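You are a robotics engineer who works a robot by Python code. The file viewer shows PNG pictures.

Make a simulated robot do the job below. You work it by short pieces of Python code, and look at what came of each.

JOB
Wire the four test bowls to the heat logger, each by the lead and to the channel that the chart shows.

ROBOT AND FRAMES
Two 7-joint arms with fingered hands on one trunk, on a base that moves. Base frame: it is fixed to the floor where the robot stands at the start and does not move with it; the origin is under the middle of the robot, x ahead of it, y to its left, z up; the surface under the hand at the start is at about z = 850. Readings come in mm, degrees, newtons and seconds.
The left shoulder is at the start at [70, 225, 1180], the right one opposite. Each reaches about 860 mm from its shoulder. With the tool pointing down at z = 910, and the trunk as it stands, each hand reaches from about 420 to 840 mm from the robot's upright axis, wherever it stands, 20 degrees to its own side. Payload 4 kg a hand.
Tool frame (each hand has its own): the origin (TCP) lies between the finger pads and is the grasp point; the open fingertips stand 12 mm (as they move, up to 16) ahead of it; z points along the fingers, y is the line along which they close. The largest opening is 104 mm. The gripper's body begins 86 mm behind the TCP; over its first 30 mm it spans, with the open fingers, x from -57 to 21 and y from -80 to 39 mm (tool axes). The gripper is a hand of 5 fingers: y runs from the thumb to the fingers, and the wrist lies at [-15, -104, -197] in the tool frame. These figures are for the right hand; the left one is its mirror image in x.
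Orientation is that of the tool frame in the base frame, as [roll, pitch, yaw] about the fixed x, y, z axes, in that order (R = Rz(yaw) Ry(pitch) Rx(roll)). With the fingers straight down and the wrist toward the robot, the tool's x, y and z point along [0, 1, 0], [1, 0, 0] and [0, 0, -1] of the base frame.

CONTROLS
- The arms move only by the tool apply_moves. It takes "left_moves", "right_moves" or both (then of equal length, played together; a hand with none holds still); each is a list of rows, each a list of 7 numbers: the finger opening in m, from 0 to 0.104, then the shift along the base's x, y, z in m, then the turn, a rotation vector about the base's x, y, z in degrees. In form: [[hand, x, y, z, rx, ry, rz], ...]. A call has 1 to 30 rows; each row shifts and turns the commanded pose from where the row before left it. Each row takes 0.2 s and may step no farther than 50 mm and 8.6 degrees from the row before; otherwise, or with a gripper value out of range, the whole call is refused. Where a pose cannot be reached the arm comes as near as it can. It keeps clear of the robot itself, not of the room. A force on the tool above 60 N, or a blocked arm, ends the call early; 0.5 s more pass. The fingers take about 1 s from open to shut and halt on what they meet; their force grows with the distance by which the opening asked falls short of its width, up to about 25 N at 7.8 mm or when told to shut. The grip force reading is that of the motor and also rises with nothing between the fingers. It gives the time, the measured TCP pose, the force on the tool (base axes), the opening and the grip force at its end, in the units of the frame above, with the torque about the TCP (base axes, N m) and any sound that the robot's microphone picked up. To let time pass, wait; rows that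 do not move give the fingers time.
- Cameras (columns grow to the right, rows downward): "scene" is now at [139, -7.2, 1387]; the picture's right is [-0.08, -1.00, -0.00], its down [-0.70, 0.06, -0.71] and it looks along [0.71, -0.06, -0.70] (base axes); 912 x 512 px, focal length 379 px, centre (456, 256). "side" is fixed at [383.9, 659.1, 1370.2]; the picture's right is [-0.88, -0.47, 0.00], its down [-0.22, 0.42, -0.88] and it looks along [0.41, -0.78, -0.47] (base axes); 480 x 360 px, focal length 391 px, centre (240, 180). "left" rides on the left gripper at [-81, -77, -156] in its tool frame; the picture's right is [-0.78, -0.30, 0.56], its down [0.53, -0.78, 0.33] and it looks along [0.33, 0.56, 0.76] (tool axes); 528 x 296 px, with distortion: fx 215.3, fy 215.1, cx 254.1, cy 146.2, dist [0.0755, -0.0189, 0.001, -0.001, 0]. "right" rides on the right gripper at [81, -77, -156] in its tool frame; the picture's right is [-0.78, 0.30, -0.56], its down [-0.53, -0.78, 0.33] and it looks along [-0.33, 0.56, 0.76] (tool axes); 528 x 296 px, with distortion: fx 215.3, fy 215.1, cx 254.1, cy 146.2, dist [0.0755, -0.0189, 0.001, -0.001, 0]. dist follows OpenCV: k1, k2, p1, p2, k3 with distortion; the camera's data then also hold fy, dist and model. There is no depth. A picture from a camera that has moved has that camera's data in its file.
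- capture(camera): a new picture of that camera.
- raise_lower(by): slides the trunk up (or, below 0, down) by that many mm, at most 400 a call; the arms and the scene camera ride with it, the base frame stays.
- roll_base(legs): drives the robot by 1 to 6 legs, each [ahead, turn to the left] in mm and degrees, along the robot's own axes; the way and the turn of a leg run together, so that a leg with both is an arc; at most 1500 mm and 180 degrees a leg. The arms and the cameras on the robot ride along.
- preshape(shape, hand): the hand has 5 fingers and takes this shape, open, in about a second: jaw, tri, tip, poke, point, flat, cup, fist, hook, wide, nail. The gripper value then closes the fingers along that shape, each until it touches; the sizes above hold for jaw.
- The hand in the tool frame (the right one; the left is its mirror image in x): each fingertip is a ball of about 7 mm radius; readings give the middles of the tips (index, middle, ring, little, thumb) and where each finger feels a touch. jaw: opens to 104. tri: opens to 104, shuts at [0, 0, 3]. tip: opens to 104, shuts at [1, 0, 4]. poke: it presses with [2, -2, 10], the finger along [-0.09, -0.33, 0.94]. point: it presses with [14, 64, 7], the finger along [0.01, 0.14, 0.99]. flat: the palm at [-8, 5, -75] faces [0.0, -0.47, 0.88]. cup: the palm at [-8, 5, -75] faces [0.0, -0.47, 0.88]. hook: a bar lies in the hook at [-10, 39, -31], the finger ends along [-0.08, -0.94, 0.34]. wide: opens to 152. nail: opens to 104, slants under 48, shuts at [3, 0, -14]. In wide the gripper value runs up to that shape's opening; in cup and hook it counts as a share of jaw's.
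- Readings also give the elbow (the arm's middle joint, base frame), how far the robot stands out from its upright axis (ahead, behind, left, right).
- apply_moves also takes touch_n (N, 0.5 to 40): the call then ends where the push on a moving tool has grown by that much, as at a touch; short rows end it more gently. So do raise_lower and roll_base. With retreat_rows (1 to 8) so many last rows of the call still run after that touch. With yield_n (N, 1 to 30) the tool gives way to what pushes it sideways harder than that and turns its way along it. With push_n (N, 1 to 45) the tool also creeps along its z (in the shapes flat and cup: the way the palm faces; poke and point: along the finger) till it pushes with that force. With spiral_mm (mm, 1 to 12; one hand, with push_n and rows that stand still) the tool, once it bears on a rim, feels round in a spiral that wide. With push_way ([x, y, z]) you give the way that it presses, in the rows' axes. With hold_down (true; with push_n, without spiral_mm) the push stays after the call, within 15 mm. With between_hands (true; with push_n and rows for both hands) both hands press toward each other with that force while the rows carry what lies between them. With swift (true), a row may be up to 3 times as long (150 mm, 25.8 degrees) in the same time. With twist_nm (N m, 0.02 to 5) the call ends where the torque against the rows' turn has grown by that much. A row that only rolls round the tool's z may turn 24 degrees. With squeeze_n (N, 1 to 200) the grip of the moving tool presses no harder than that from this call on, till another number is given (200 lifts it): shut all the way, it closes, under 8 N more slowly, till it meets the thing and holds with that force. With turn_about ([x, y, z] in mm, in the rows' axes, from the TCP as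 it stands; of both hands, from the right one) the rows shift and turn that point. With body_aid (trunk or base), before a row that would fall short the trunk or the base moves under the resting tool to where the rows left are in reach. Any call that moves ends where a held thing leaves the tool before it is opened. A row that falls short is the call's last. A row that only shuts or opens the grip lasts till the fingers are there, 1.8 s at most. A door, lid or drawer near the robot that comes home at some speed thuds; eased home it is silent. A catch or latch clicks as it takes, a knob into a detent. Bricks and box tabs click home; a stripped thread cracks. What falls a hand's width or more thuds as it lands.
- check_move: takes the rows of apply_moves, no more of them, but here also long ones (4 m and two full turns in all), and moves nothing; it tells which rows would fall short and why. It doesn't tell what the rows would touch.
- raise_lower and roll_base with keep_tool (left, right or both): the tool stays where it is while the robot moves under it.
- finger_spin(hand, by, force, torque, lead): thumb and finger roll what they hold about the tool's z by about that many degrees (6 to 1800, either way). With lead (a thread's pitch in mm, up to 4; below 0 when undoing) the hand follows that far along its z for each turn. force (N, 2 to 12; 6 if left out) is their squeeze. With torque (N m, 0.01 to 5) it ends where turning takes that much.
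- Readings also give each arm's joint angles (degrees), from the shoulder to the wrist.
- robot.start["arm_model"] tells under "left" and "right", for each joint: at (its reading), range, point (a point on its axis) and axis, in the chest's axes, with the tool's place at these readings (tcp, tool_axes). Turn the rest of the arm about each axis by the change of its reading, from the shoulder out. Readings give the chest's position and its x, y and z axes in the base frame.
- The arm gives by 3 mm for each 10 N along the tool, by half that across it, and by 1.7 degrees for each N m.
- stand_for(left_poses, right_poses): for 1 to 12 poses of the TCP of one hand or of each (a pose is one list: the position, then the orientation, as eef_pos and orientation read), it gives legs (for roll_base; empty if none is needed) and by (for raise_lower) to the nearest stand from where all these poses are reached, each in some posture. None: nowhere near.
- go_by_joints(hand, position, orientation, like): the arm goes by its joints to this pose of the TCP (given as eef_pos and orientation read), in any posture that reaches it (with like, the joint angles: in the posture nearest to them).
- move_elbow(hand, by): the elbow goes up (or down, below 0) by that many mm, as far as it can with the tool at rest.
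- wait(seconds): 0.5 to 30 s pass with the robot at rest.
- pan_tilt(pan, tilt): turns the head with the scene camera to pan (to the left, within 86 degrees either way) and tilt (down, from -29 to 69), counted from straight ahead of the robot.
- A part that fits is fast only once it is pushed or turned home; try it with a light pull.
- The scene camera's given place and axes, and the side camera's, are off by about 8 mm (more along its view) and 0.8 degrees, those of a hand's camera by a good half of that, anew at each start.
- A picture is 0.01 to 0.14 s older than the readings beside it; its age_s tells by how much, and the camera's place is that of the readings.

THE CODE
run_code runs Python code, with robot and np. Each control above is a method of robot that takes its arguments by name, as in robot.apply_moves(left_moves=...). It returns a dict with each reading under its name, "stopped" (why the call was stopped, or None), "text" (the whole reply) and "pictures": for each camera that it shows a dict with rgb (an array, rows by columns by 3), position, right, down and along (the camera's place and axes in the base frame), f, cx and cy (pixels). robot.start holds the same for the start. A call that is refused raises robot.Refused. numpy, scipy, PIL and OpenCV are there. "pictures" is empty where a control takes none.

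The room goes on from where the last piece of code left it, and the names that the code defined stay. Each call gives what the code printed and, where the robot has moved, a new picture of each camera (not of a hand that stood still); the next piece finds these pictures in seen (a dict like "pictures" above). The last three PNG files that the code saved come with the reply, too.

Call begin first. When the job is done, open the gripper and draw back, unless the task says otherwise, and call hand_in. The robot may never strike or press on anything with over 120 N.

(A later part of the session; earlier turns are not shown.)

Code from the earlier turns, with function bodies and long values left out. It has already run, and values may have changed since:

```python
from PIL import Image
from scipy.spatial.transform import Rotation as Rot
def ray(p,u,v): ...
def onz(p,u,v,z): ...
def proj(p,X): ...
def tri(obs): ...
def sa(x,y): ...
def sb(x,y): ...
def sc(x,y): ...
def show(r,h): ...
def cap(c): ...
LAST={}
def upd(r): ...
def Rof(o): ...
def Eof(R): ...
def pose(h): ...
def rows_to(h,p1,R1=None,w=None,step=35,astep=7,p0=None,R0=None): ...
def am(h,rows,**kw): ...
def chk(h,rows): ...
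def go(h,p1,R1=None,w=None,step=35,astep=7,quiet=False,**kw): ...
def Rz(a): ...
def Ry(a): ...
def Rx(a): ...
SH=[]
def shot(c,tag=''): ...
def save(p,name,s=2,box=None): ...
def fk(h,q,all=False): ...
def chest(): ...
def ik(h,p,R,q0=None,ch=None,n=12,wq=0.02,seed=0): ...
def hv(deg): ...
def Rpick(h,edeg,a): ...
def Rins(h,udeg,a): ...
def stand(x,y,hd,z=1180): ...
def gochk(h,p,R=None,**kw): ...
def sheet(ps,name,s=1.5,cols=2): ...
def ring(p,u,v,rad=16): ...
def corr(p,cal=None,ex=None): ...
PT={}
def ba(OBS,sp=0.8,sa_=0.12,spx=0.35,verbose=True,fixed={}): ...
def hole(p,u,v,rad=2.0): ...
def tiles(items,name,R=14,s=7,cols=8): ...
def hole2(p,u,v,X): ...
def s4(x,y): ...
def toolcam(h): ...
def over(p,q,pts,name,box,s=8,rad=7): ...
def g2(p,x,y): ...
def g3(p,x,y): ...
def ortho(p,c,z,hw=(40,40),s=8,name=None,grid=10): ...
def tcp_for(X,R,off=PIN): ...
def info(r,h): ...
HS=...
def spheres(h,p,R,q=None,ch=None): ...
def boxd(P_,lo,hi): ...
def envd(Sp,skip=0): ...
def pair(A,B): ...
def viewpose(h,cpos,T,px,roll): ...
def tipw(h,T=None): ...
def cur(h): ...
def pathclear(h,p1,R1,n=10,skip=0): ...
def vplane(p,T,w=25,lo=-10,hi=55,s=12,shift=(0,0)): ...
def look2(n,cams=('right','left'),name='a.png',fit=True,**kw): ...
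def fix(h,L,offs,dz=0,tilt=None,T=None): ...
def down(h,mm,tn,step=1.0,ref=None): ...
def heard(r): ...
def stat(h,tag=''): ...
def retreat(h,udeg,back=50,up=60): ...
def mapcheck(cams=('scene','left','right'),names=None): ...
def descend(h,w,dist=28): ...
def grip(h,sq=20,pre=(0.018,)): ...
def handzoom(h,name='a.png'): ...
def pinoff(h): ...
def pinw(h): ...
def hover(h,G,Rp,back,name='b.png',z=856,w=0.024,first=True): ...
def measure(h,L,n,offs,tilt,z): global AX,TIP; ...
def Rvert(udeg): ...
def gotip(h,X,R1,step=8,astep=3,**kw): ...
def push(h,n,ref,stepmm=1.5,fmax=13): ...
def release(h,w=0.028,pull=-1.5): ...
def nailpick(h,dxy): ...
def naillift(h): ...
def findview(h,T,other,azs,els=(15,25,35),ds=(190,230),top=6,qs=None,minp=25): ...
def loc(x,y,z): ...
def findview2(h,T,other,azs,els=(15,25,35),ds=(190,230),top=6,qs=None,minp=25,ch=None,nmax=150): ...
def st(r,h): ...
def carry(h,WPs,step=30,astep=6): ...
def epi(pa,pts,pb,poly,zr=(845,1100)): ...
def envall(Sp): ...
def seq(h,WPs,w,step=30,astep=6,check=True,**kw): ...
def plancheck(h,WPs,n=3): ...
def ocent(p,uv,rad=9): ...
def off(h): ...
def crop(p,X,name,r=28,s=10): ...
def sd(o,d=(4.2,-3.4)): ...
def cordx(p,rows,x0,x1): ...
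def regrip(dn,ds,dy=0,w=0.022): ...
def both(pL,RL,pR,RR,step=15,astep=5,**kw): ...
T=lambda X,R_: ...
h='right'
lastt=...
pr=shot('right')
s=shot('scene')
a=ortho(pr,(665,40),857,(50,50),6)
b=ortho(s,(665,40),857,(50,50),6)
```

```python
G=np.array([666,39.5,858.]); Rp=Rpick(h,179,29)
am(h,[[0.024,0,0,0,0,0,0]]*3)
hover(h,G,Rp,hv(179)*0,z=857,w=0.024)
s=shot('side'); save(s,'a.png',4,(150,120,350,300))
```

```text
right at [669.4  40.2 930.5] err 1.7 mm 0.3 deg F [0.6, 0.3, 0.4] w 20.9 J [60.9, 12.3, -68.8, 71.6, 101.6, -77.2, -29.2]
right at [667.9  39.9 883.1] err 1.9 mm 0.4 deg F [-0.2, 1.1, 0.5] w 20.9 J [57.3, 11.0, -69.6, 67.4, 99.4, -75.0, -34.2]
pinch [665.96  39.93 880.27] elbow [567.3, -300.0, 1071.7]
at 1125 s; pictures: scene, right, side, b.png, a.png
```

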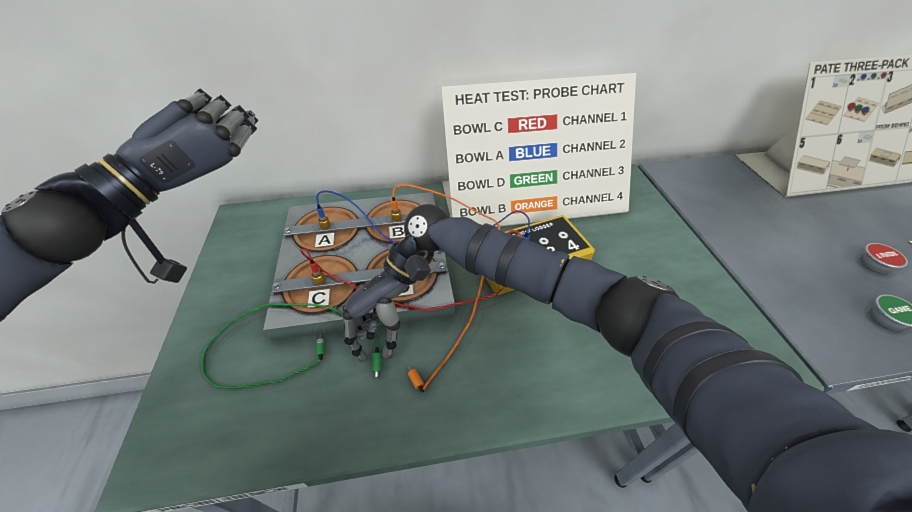

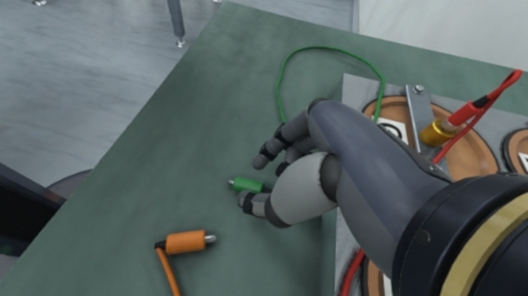

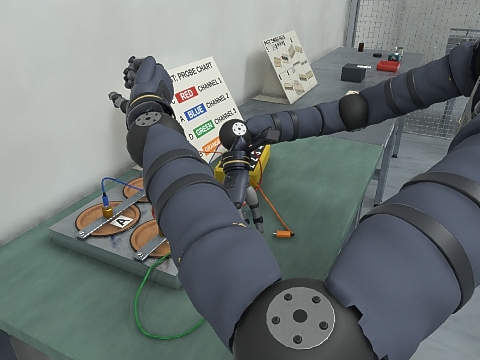

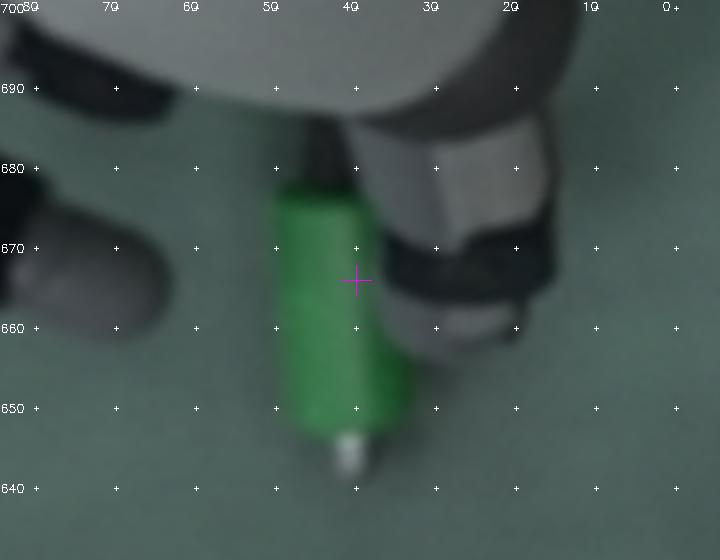

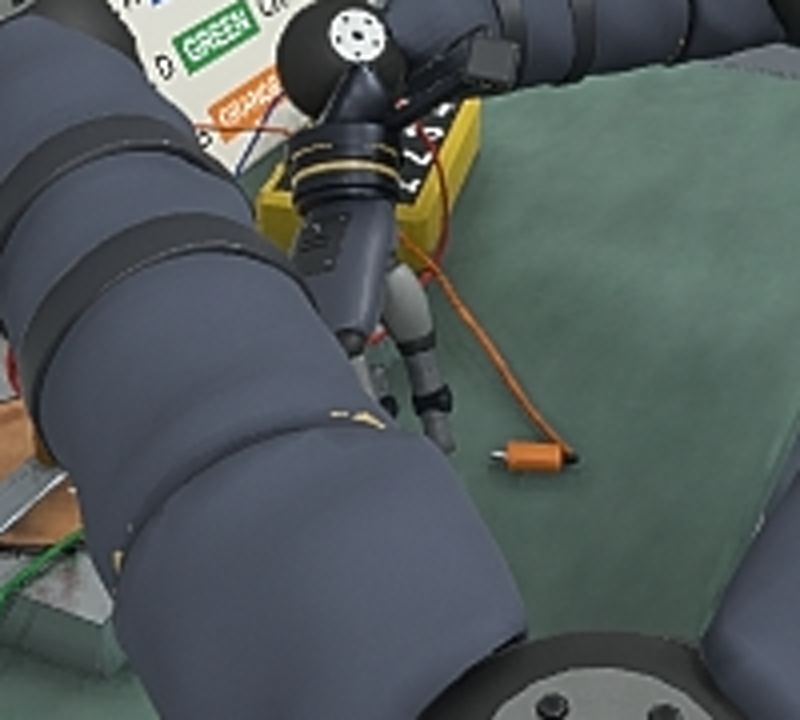

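```python
am(h,[[0.024,-0.0005,0.001,0,0,0,0]])
descend(h,0.024,26); print(LAST[h+'_eef_pos'],LAST[h+'_fingertips'])
grip(h,20); print(off(h),LAST[h+'_eef_pos'],LAST[h+'_fingertips'])
r=am(h,[[0.0,0,0,0.002,0,0,0]]*4); st(r,h)
for i in range(4):
    r=upd(robot.wait(seconds=2)); st(r,h)
handzoom(h)
```

```text
STOP stopped in row 11 (right hand): the force on the tool changed by as much as was asked; the commanded pose now lies on the row's line, as far along as the tool got
pinch at [664.26  40.83 859.57] touch [None, None, None, None, [-4.4, -22.6, 12.3]] F [-0.5, -1.1, 0.8]
[666.2, 40.8, 862.5] [[0.6, 19.2, 4.4], [-8.7, -3.6, -46.5], [-25.1, -7.1, -55.6], [-36.3, -8.2, -62.3], [-0.7, -21.1, 2.8]]
w 14.9 11.8 touch [[0.3, 6.1, 4.4], None, None, None, [0.5, -6.5, 3.0]] F [0.8, -0.3, 1.2] []
w 11.6 19.9 touch [[0.4, 7.2, 3.6], None, None, None, [-0.3, -7.0, 3.5]] F [1.5, 0.2, 1.9] []
(array([-0.8,  0.6,  0.8]), np.float64(21.1)) [666.2, 40.7, 863.7] [[2.3, 9.9, 3.4], [-9.0, -1.9, -58.5], [-25.3, -4.6, -65.1], [-37.0, -5.8, -69.5], [-0.5, -11.0, 2.2]]
t 1131.8 w 11.5 gf 20.1 [[1.1, 6.6, 3.8], None, None, None, [0.3, -7.8, 2.7]] F [0.7, 0.2, -0.6] []
t 1133.8 w 11.5 gf 20.6 [[0.4, 7.6, 3.1], None, None, None, [-0.1, -6.6, 3.1]] F [-0.8, -0.8, 0.8] []
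t 1135.8 w 11.5 gf 19.7 [[0.5, 6.8, 4.4], None, None, None, [-0.7, -6.5, 3.4]] F [0.1, 0.3, -0.2] []
t 1137.8 w 11.5 gf 20.5 [[1.7, 6.4, 3.9], None, None, None, [-0.3, -7.0, 3.7]] F [0.4, 1.0, -0.3] []
t 1139.8 w 11.5 gf 20.2 [[0.5, 6.8, 3.3], None, None, None, [-0.6, -7.2, 2.7]] F [-0.4, -0.3, 1.8] []
at 1140 s; pictures: scene, right, side, a.png
```

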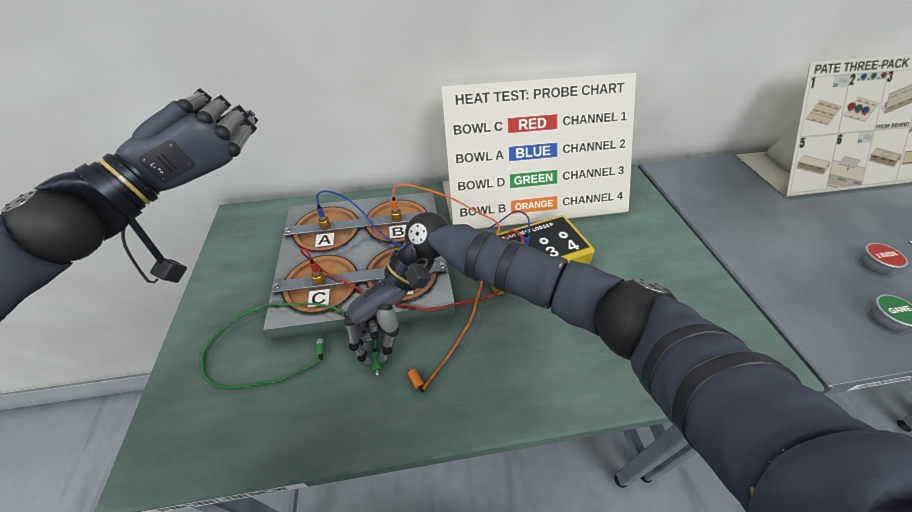

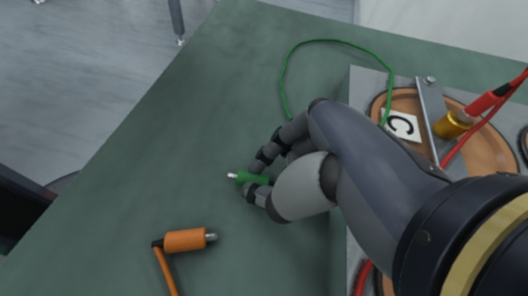

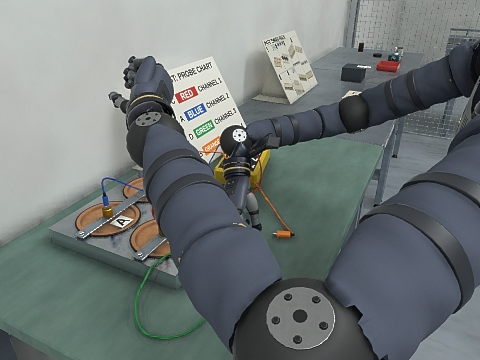

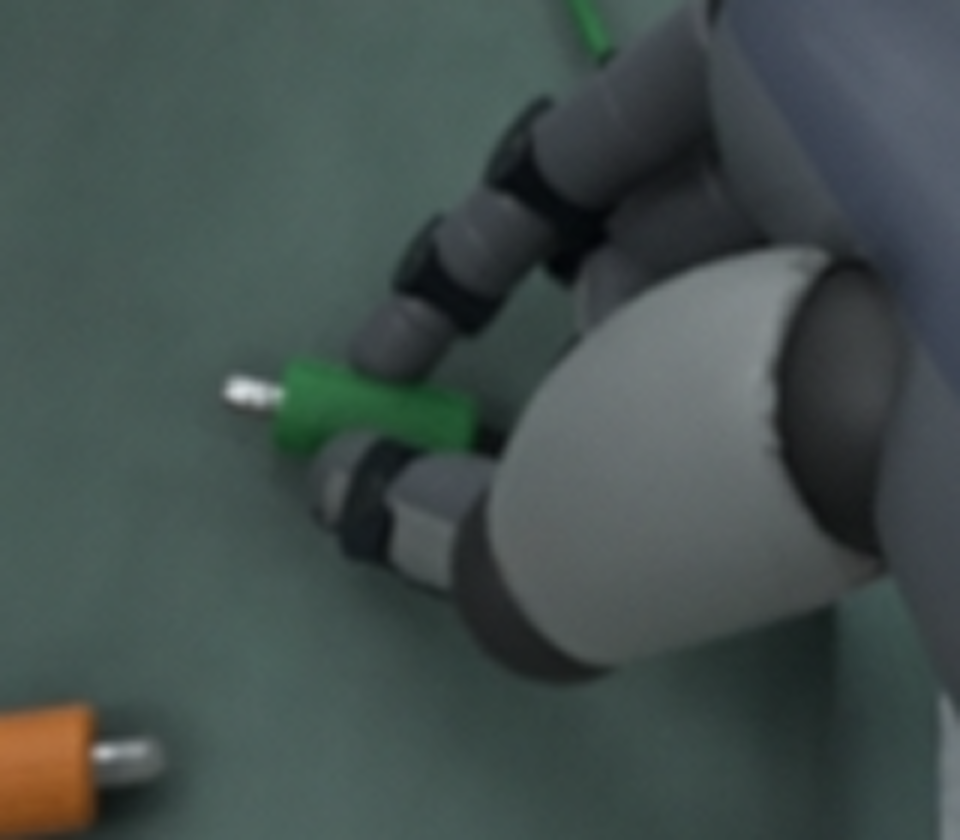

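```python
AX=np.array([np.cos(np.radians(29)),0,np.sin(np.radians(29))]); TIP=np.array([0.3,0,4.5])+24.5*AX
WP=[(np.array([625,35,900.]),Rins(h,-1,112)),(np.array([630,-20,930.]),Rins(h,0,95)),(np.array([680,-130,970.]),Rins(h,5,80)),(np.array([770,-280,1010.]),Rins(h,15,60)),(np.array([850,-330,1000.]),Rins(h,25,40)),(PT['ch3']+[0,-10,60],Rvert(25)),(PT['ch3']+[0,0,16],Rvert(25))]
plancheck(h,[(X-R@TIP,R) for X,R in WP])
ok=carry(h,WP[:1],step=10,astep=3); print(off(h))
if ok and LAST[h+'_gripper_width']<12: ok=carry(h,WP[1:2],step=12,astep=3); print(off(h))
handzoom(h,'b.png')
s=shot('scene'); save(s,'a.png',3,(170,170,640,440))
```

```text
[651.  35. 907.] margin 37 [ 60.  17. -73.  82.  97. -69. -27.] pair 159 {'table': 19, 'tray': 12}
[653. -20. 944.] margin 41 [ 63.  31. -74. 103.  87. -64. -23.] pair 167 {}
[ 698. -128.  990.] margin 35 [ 65.  48. -68. 109.  92. -64. -43.] pair 212 {}
[ 780. -277. 1035.] margin 37 [ 54.  58. -45.  96. 105. -70. -89.] pair 286 {}
[ 851. -329. 1027.] margin 37 [  45.   47.  -24.   74.  106.  -78. -126.] pair 399 {}
[ 862. -313.  985.] margin 33 [  34.   38.  -11.   73.  100.  -76. -139.] pair 436 {'ch2': 28}
[ 862. -303.  941.] margin 28 [  31.   35.  -10.   70.   98.  -75. -144.] pair 433 {'ch2': 13, 'logger': 29}
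t 1141.0 w 11.5 gf 20.1 [[1.6, 7.3, 3.7], None, None, None, [0.3, -6.5, 3.4]] F [-0.5, -0.3, -0.3] []
tip [625.98  35.09 899.29] J [58.2, 16.4, -70.9, 81.2, 95.2, -71.1, -28.0]
(array([0.1, 0.9, 0.8]), np.float64(21.1))
t 1142.7 w 11.5 gf 19.8 [[0.4, 7.2, 3.9], None, None, None, [0.0, -6.0, 2.5]] F [-0.3, 0.4, -0.1] []
tip [629.08 -20.51 932.2 ] J [60.7, 30.1, -70.7, 103.6, 84.6, -66.0, -22.9]
(array([-0.7,  1.2,  0.4]), np.float64(21.1))
at 1143 s; pictures: scene, right, side, b.png, a.png
```

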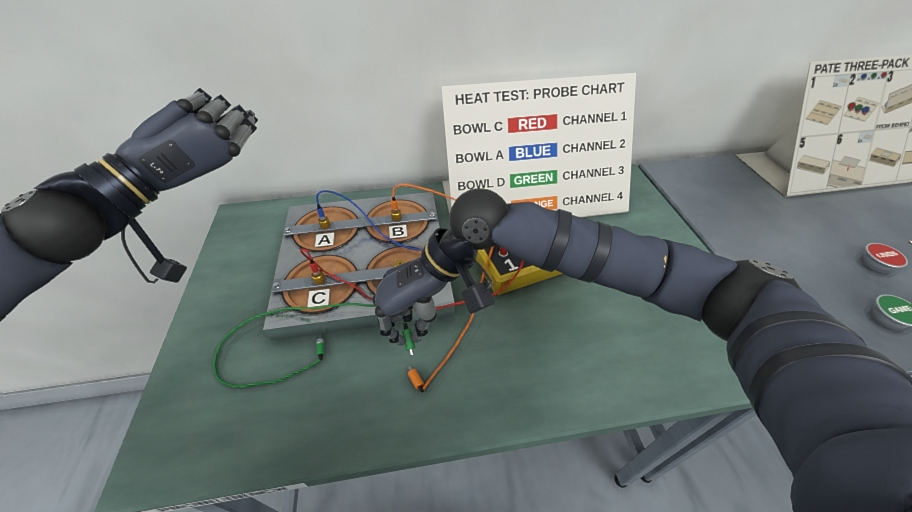

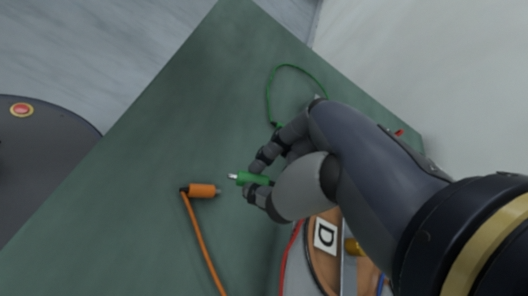

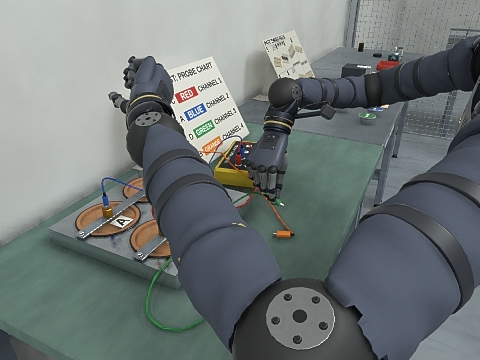

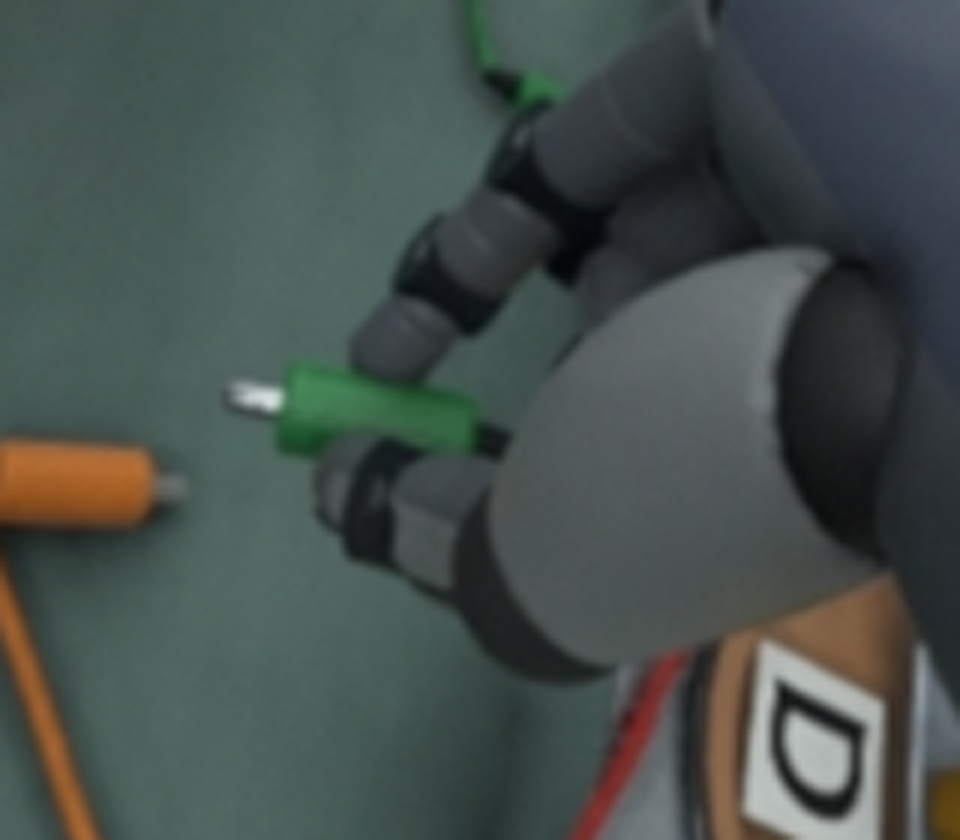

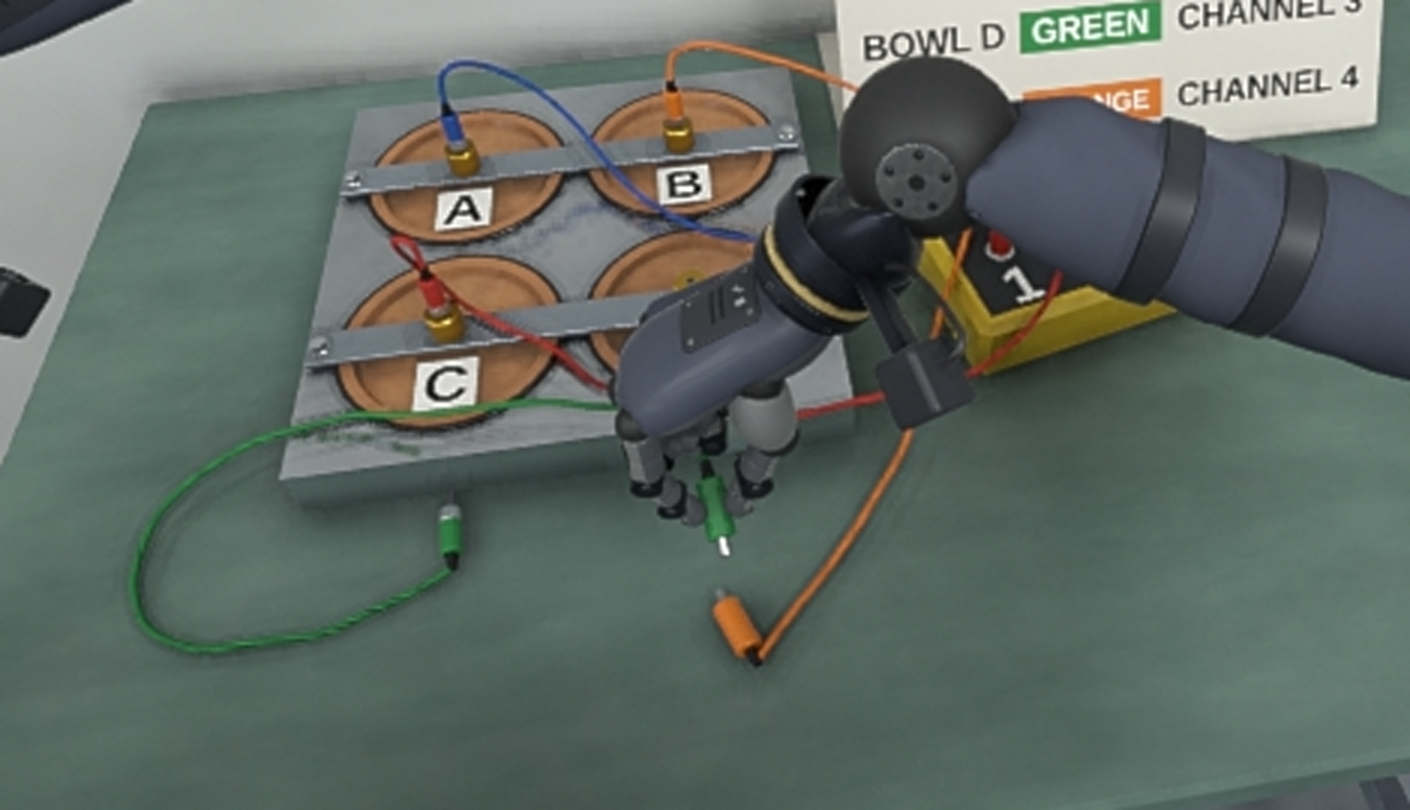

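```python
ok=carry(h,WP[2:3],step=15,astep=3); print(off(h))
if ok and LAST[h+'_gripper_width']<12: ok=carry(h,WP[3:4],step=15,astep=3); print(off(h))
handzoom(h,'b.png')
s=shot('scene'); save(s,'a.png',3,(170,170,640,440))
```

```text
t 1145.1 w 11.5 gf 20.3 [[1.1, 6.4, 4.5], None, None, None, [-0.4, -5.5, 2.7]] F [0.0, -0.4, -0.3] []
tip [ 681.86 -129.66  968.06] J [61.4, 46.0, -63.1, 108.3, 90.3, -66.7, -44.2]
(array([-0.5,  1. ,  0.8]), np.float64(21.1))
STOP stopped in row 12 (right hand): the held thing left the tool; the commanded pose is now the measured one
t 1148.1 w 1.3 gf 0.0 [] F [-0.1, 0.4, -0.7] []
tip [ 769.5  -276.46 1010.99] J [57.7, 59.8, -50.9, 95.9, 106.7, -66.9, -88.4]
None
at 1148 s; pictures: scene, right, side, b.png, a.png
```

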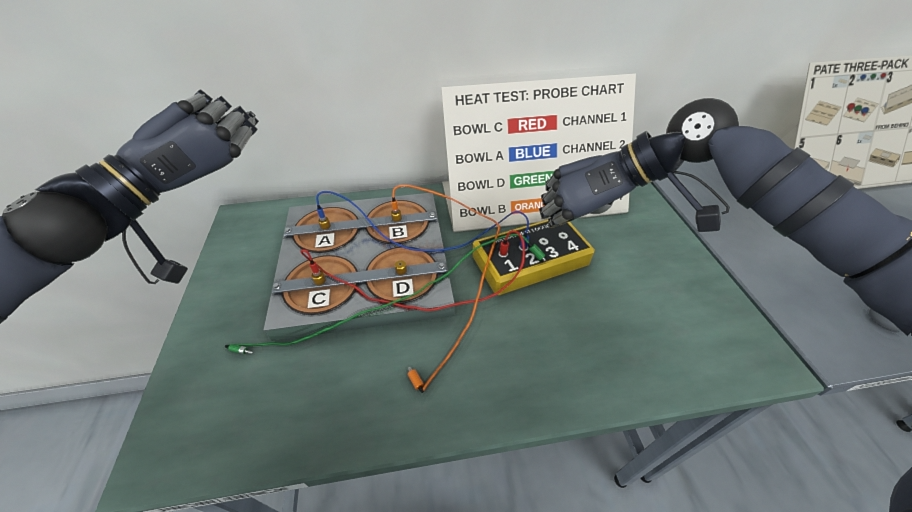

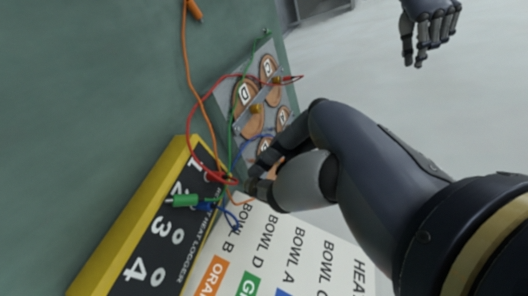

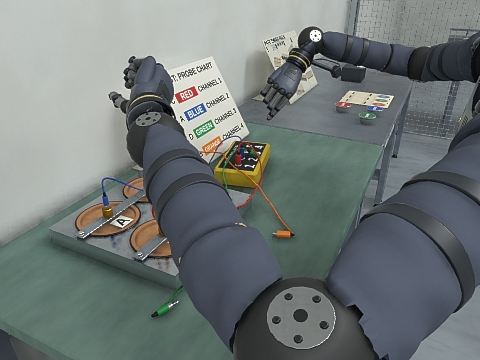

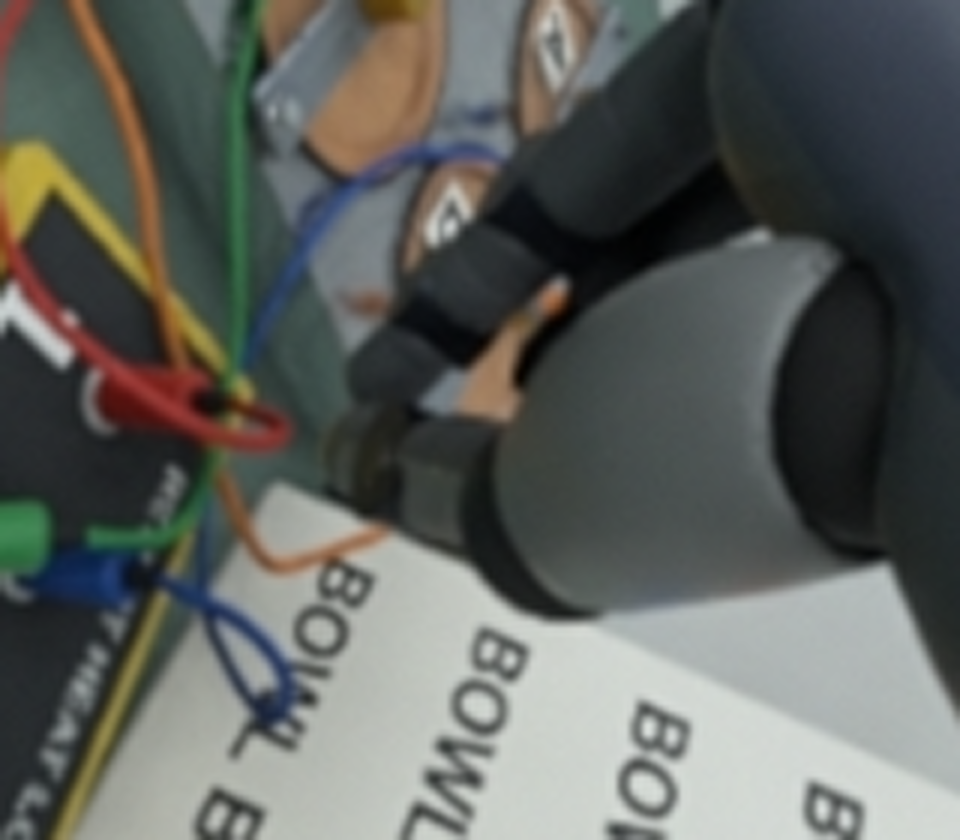

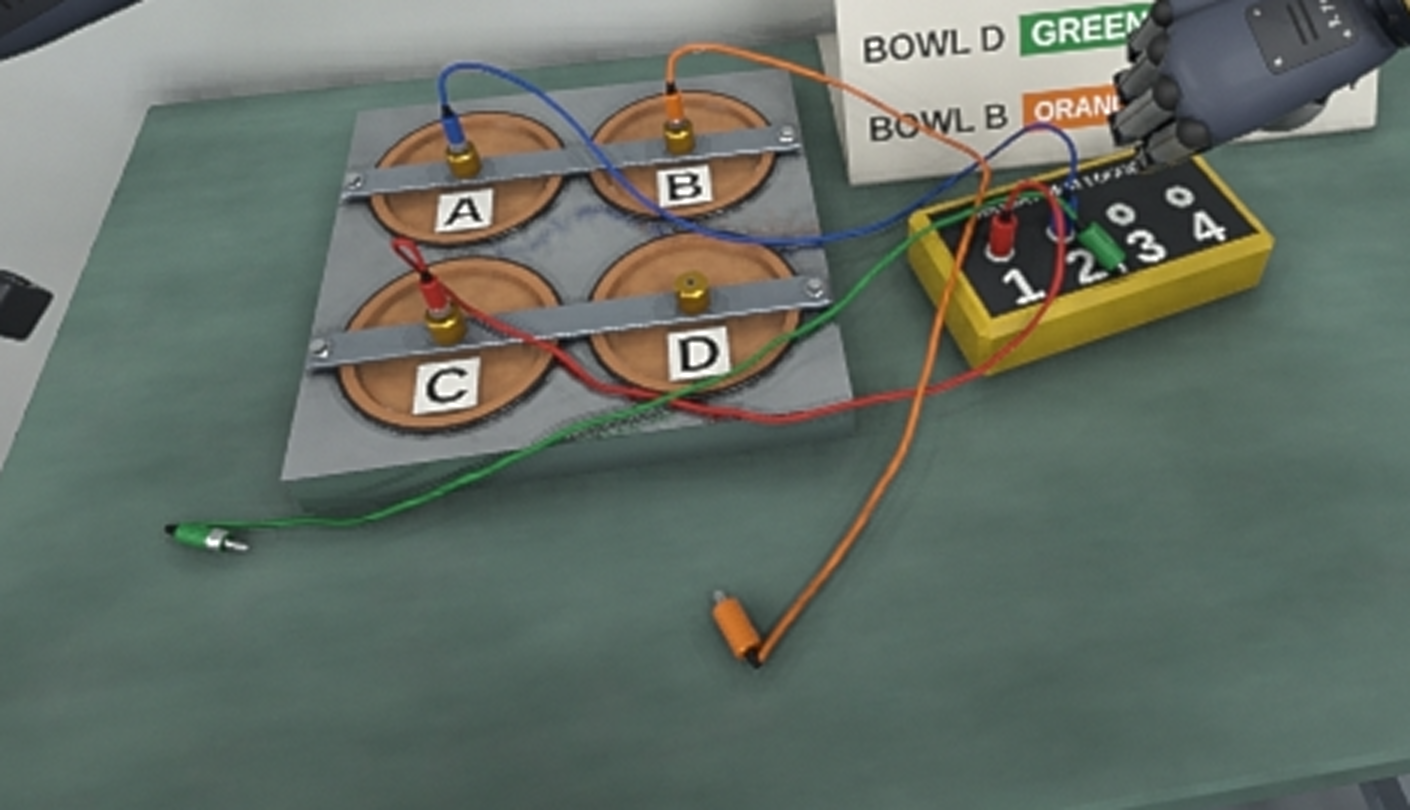

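```python
upd(robot.wait(seconds=3))
s=shot('scene'); save(s,'a.png',8,(450,190,610,310))
pr=shot('right'); save(pr,'b.png',7,(130,90,300,260))
sd=shot('side'); save(sd,'c.png',10,(200,120,300,210))
```

```text
at 1151 s; pictures: scene, side, a.png, b.png, c.png
```

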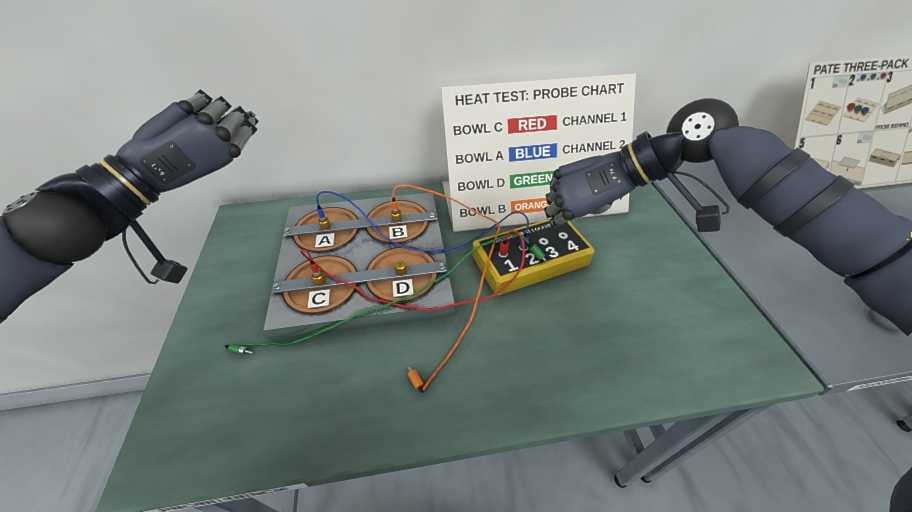

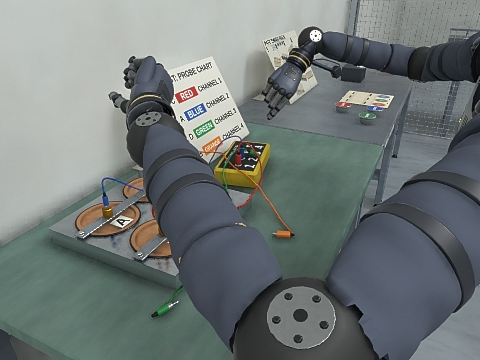

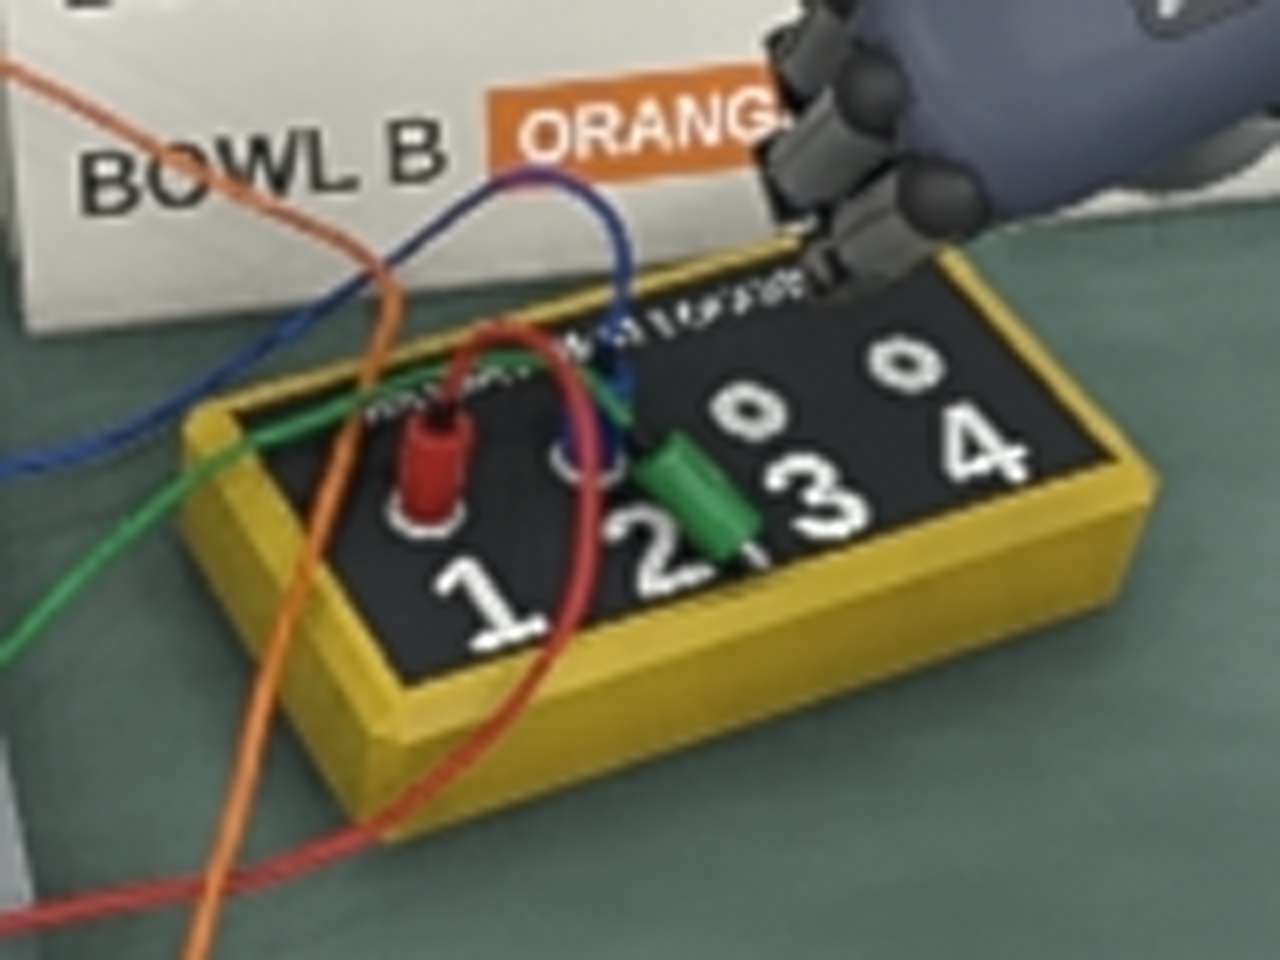

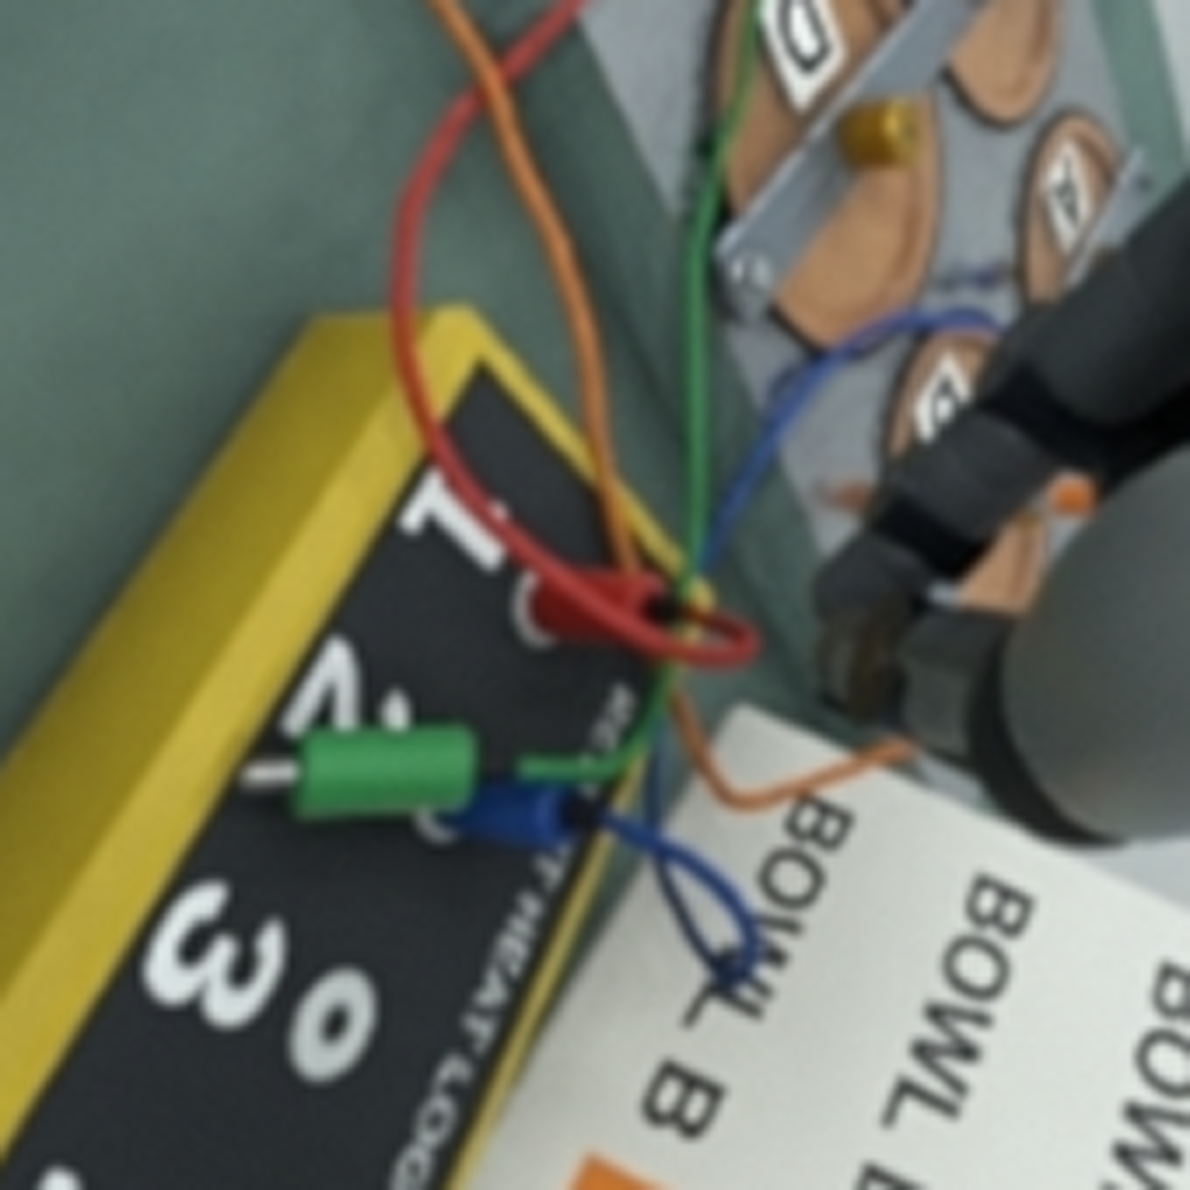

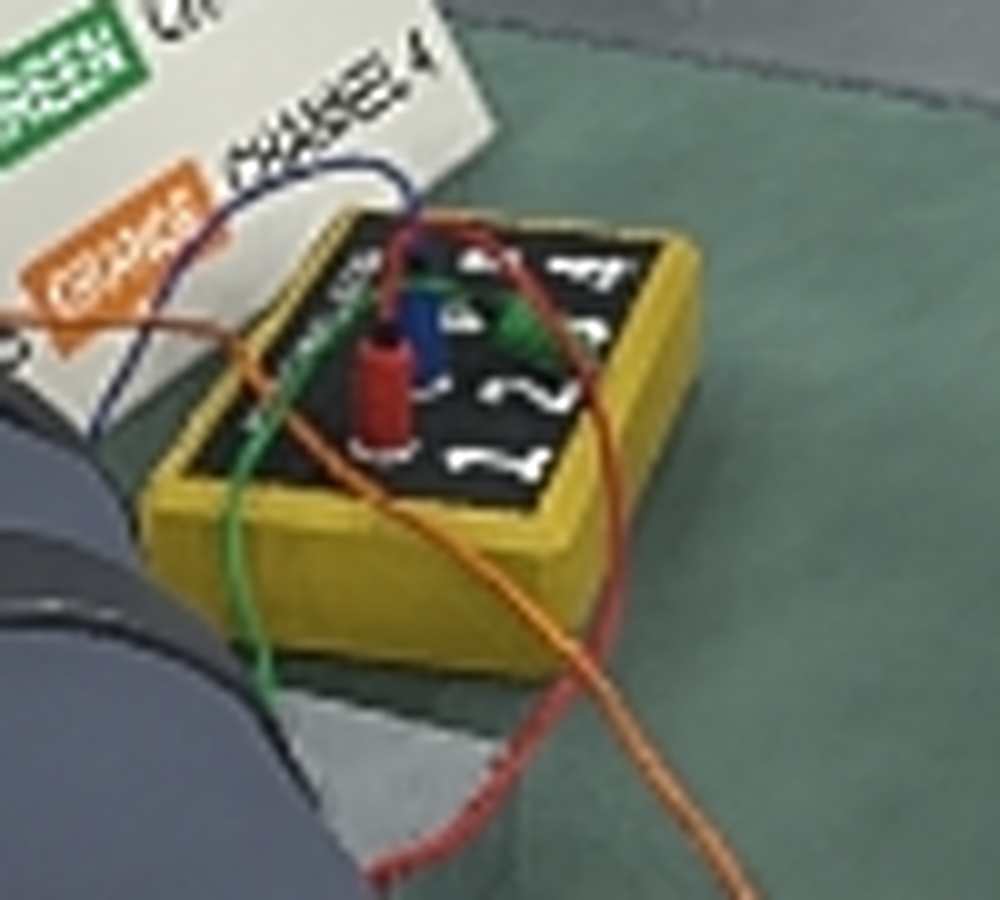

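```python
fs=lambda x,y:(corr(s),450+(x+.5)/8-.5,190+(y+.5)/8-.5)
fr=lambda x,y:(corr(pr),130+(x+.5)/7-.5,90+(y+.5)/7-.5)
pts={'pin tip':((757,565),(243,773)),'front':((738,538),(300,775)),'rear':((660,455),(472,768)),'boot end':((628,420),(520,768)),'bend':((560,362),(630,750)),
'red top':((515,325),(755,640)),'blue top':((560,175),(755,960)),'ch3':((750,410),(330,1025)),'red boot':((440,405),(668,605)),'blue boot':((610,355),(585,818))}
for k,(a,b) in pts.items():
    X,e=tri([fs(*a),fr(*b)]); print(k,X.round(1),e)
print(LAST['robot x, y, heading'],LAST['chest position'],LAST['left_joint angles'],LAST['right_joint angles'])
print(HS)
```

```text
pin tip [ 814.8 -287.9  898. ] [0.6, 0.6]
front [ 819.4 -283.3  904.1] [0.1, 0.1]
rear [ 835.1 -265.4  921.2] [1.0, 1.0]
boot end [ 842.6 -259.1  925.4] [0.1, 0.1]
bend [ 853.4 -243.5  936.9] [0.3, 0.3]
red top [ 838.9 -225.6  964.4] [0.3, 0.3]
blue top [ 902.6 -254.3  952.5] [0.1, 0.1]
ch3 [ 868.3 -302.6  896.4] [0.4, 0.4]
red boot [ 844.4 -212.3  933.4] [1.1, 1.1]
blue boot [ 857.7 -257.7  932.8] [0.0, 0.0]
[215.8, -30.7, 0.4] [216.4, -31.0, 1241.2] [53.6, 62.1, -53.6, 106.4, -0.2, 7.1, 6.6] [57.7, 59.8, -50.9, 96.0, 106.7, -66.9, -88.5]
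[[   0.    0.    0.   14.]
 [   0.   30.  -30.   16.]
 [   0.  -28.  -30.   16.]
 [ -25.   20.  -48.   26.]
 [ -15.   22.  -88.   38.]
 [ -12.  -35.  -80.   36.]
 [ -15.  -50. -130.   42.]
 [ -15.  -78. -165.   45.]
 [ -15. -104. -197.   52.]
 [  86.  -85. -168.   30.]
 [  45.  -92. -180.   18.]]
at 1151 s; pictures: none, as the robot has not moved
```

```python
GB=np.array([826.,-275.5,911.5])
red=np.array([[844,-212,940],[839,-226,964],[815,-232,950],[795,-225,915],[780,-200,880]],float)
blue=np.array([[856,-257,900],[857,-257,935],[868,-256,960],[902,-254,952]],float)
def dens(P,n=6): return np.vstack([P[i]+(P[i+1]-P[i])*t for i in range(len(P)-1) for t in np.linspace(0,1,n)])
def cd(S,P): return round((np.linalg.norm(S[:,None,:3]-dens(P)[None],axis=2)-S[:,None,3]).min()-2)
for hh in('right','left'):
  for aa in(-36,-25,-15):
    R=Rpick(hh,229,aa); p=GB-R@np.array([0,0,3.5]); r_=ik(hh,p,R,np.array(LAST[hh+'_joint angles']))[0]; S=spheres(hh,p,R,r_[2])
    print(hh,aa,r_,envall(S),'red',cd(S,red),'blue',cd(S,blue),'pair',pair(S,cur('left' if hh=='right' else 'right')))
```

```text
right -36 (np.float64(0.0), 24, array([  58.,   38.,  -52.,   51.,  110.,  -91., -145.]), array([ 526., -442., 1109.])) {'logger': 2, 'ch1': 33, 'ch2': 11} red 15 blue 22 pair 433
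right -25 (np.float64(0.0), 21, array([  66.,   35.,  -64.,   46.,  111.,  -94., -139.]), array([ 551., -426., 1135.])) {'logger': 2, 'ch1': 23, 'ch2': 9} red 7 blue 21 pair 424
right -15 (np.float64(0.0), 17, array([  72.,   29.,  -73.,   38.,  111.,  -98., -136.]), array([ 574., -397., 1155.])) {'logger': 2, 'ch1': 13, 'ch2': 2} red 0 blue 20 pair 411
left -36 (np.float64(36.3), 0, array([ 67., -23., -90.,  49.,  18., -65.,  33.]), array([ 559.,   50., 1127.])) {'logger': 2, 'ch2': 8} red 27 blue 22 pair -15
left -25 (np.float64(23.4), 0, array([ 70., -23., -90.,  46.,  30., -59.,  33.]), array([ 564.,   50., 1142.])) {'logger': 2, 'ch1': 38, 'ch2': -2} red 22 blue 14 pair -42
left -15 (np.float64(12.8), 0, array([ 73., -23., -90.,  41.,  42., -54.,  31.]), array([ 568.,   50., 1153.])) {'logger': 2, 'ch1': 25, 'ch2': -10} red 17 blue 4 pair -55
at 1151 s; pictures: none, as the robot has not moved
```

```python
h='right'
upd(robot.preshape(shape='nail',hand=h)); r=am(h,[[0.026,0,0,0,0,0,0]]*5); print(r[h+'_gripper_width'],r[h+'_fingertips'])
Rg=Rpick(h,229,-36); PO=np.array([3,-1.,-11.5])
pg=GB-Rg@PO
WPs=[(pg-Rg[:,2]*90+[0,0,20],Rg),(pg-Rg[:,2]*40,Rg)]
plancheck(h,WPs)
seq(h,WPs,0.026,step=15,astep=5)
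upd(robot.wait(seconds=0.5)); pr=shot(h); save(pr,'b.png',7,(170,110,340,250)); s=shot('scene'); save(s,'a.png',8,(450,190,610,310))
```

```text
25.5 [[1.9, 19.9, -13.7], [-9.3, -4.6, -47.4], [-25.0, -6.8, -56.3], [-36.8, -8.1, -61.5], [2.0, -20.5, -15.2]]
[ 797. -308.  997.] margin 21 [  63.   49.  -55.   65.  118.  -94. -137.] pair 393 {}
[ 816. -286.  936.] margin 22 [  59.   41.  -53.   56.  112.  -92. -143.] pair 437 {'ch2': 23, 'logger': 24}
right at [ 815.7 -285.6  935.5] err 0.8 0.4 J [58.5, 41.4, -52.9, 56.7, 112.2, -91.4, -142.9]
at 1158 s; pictures: scene, right, side, b.png, a.png
```

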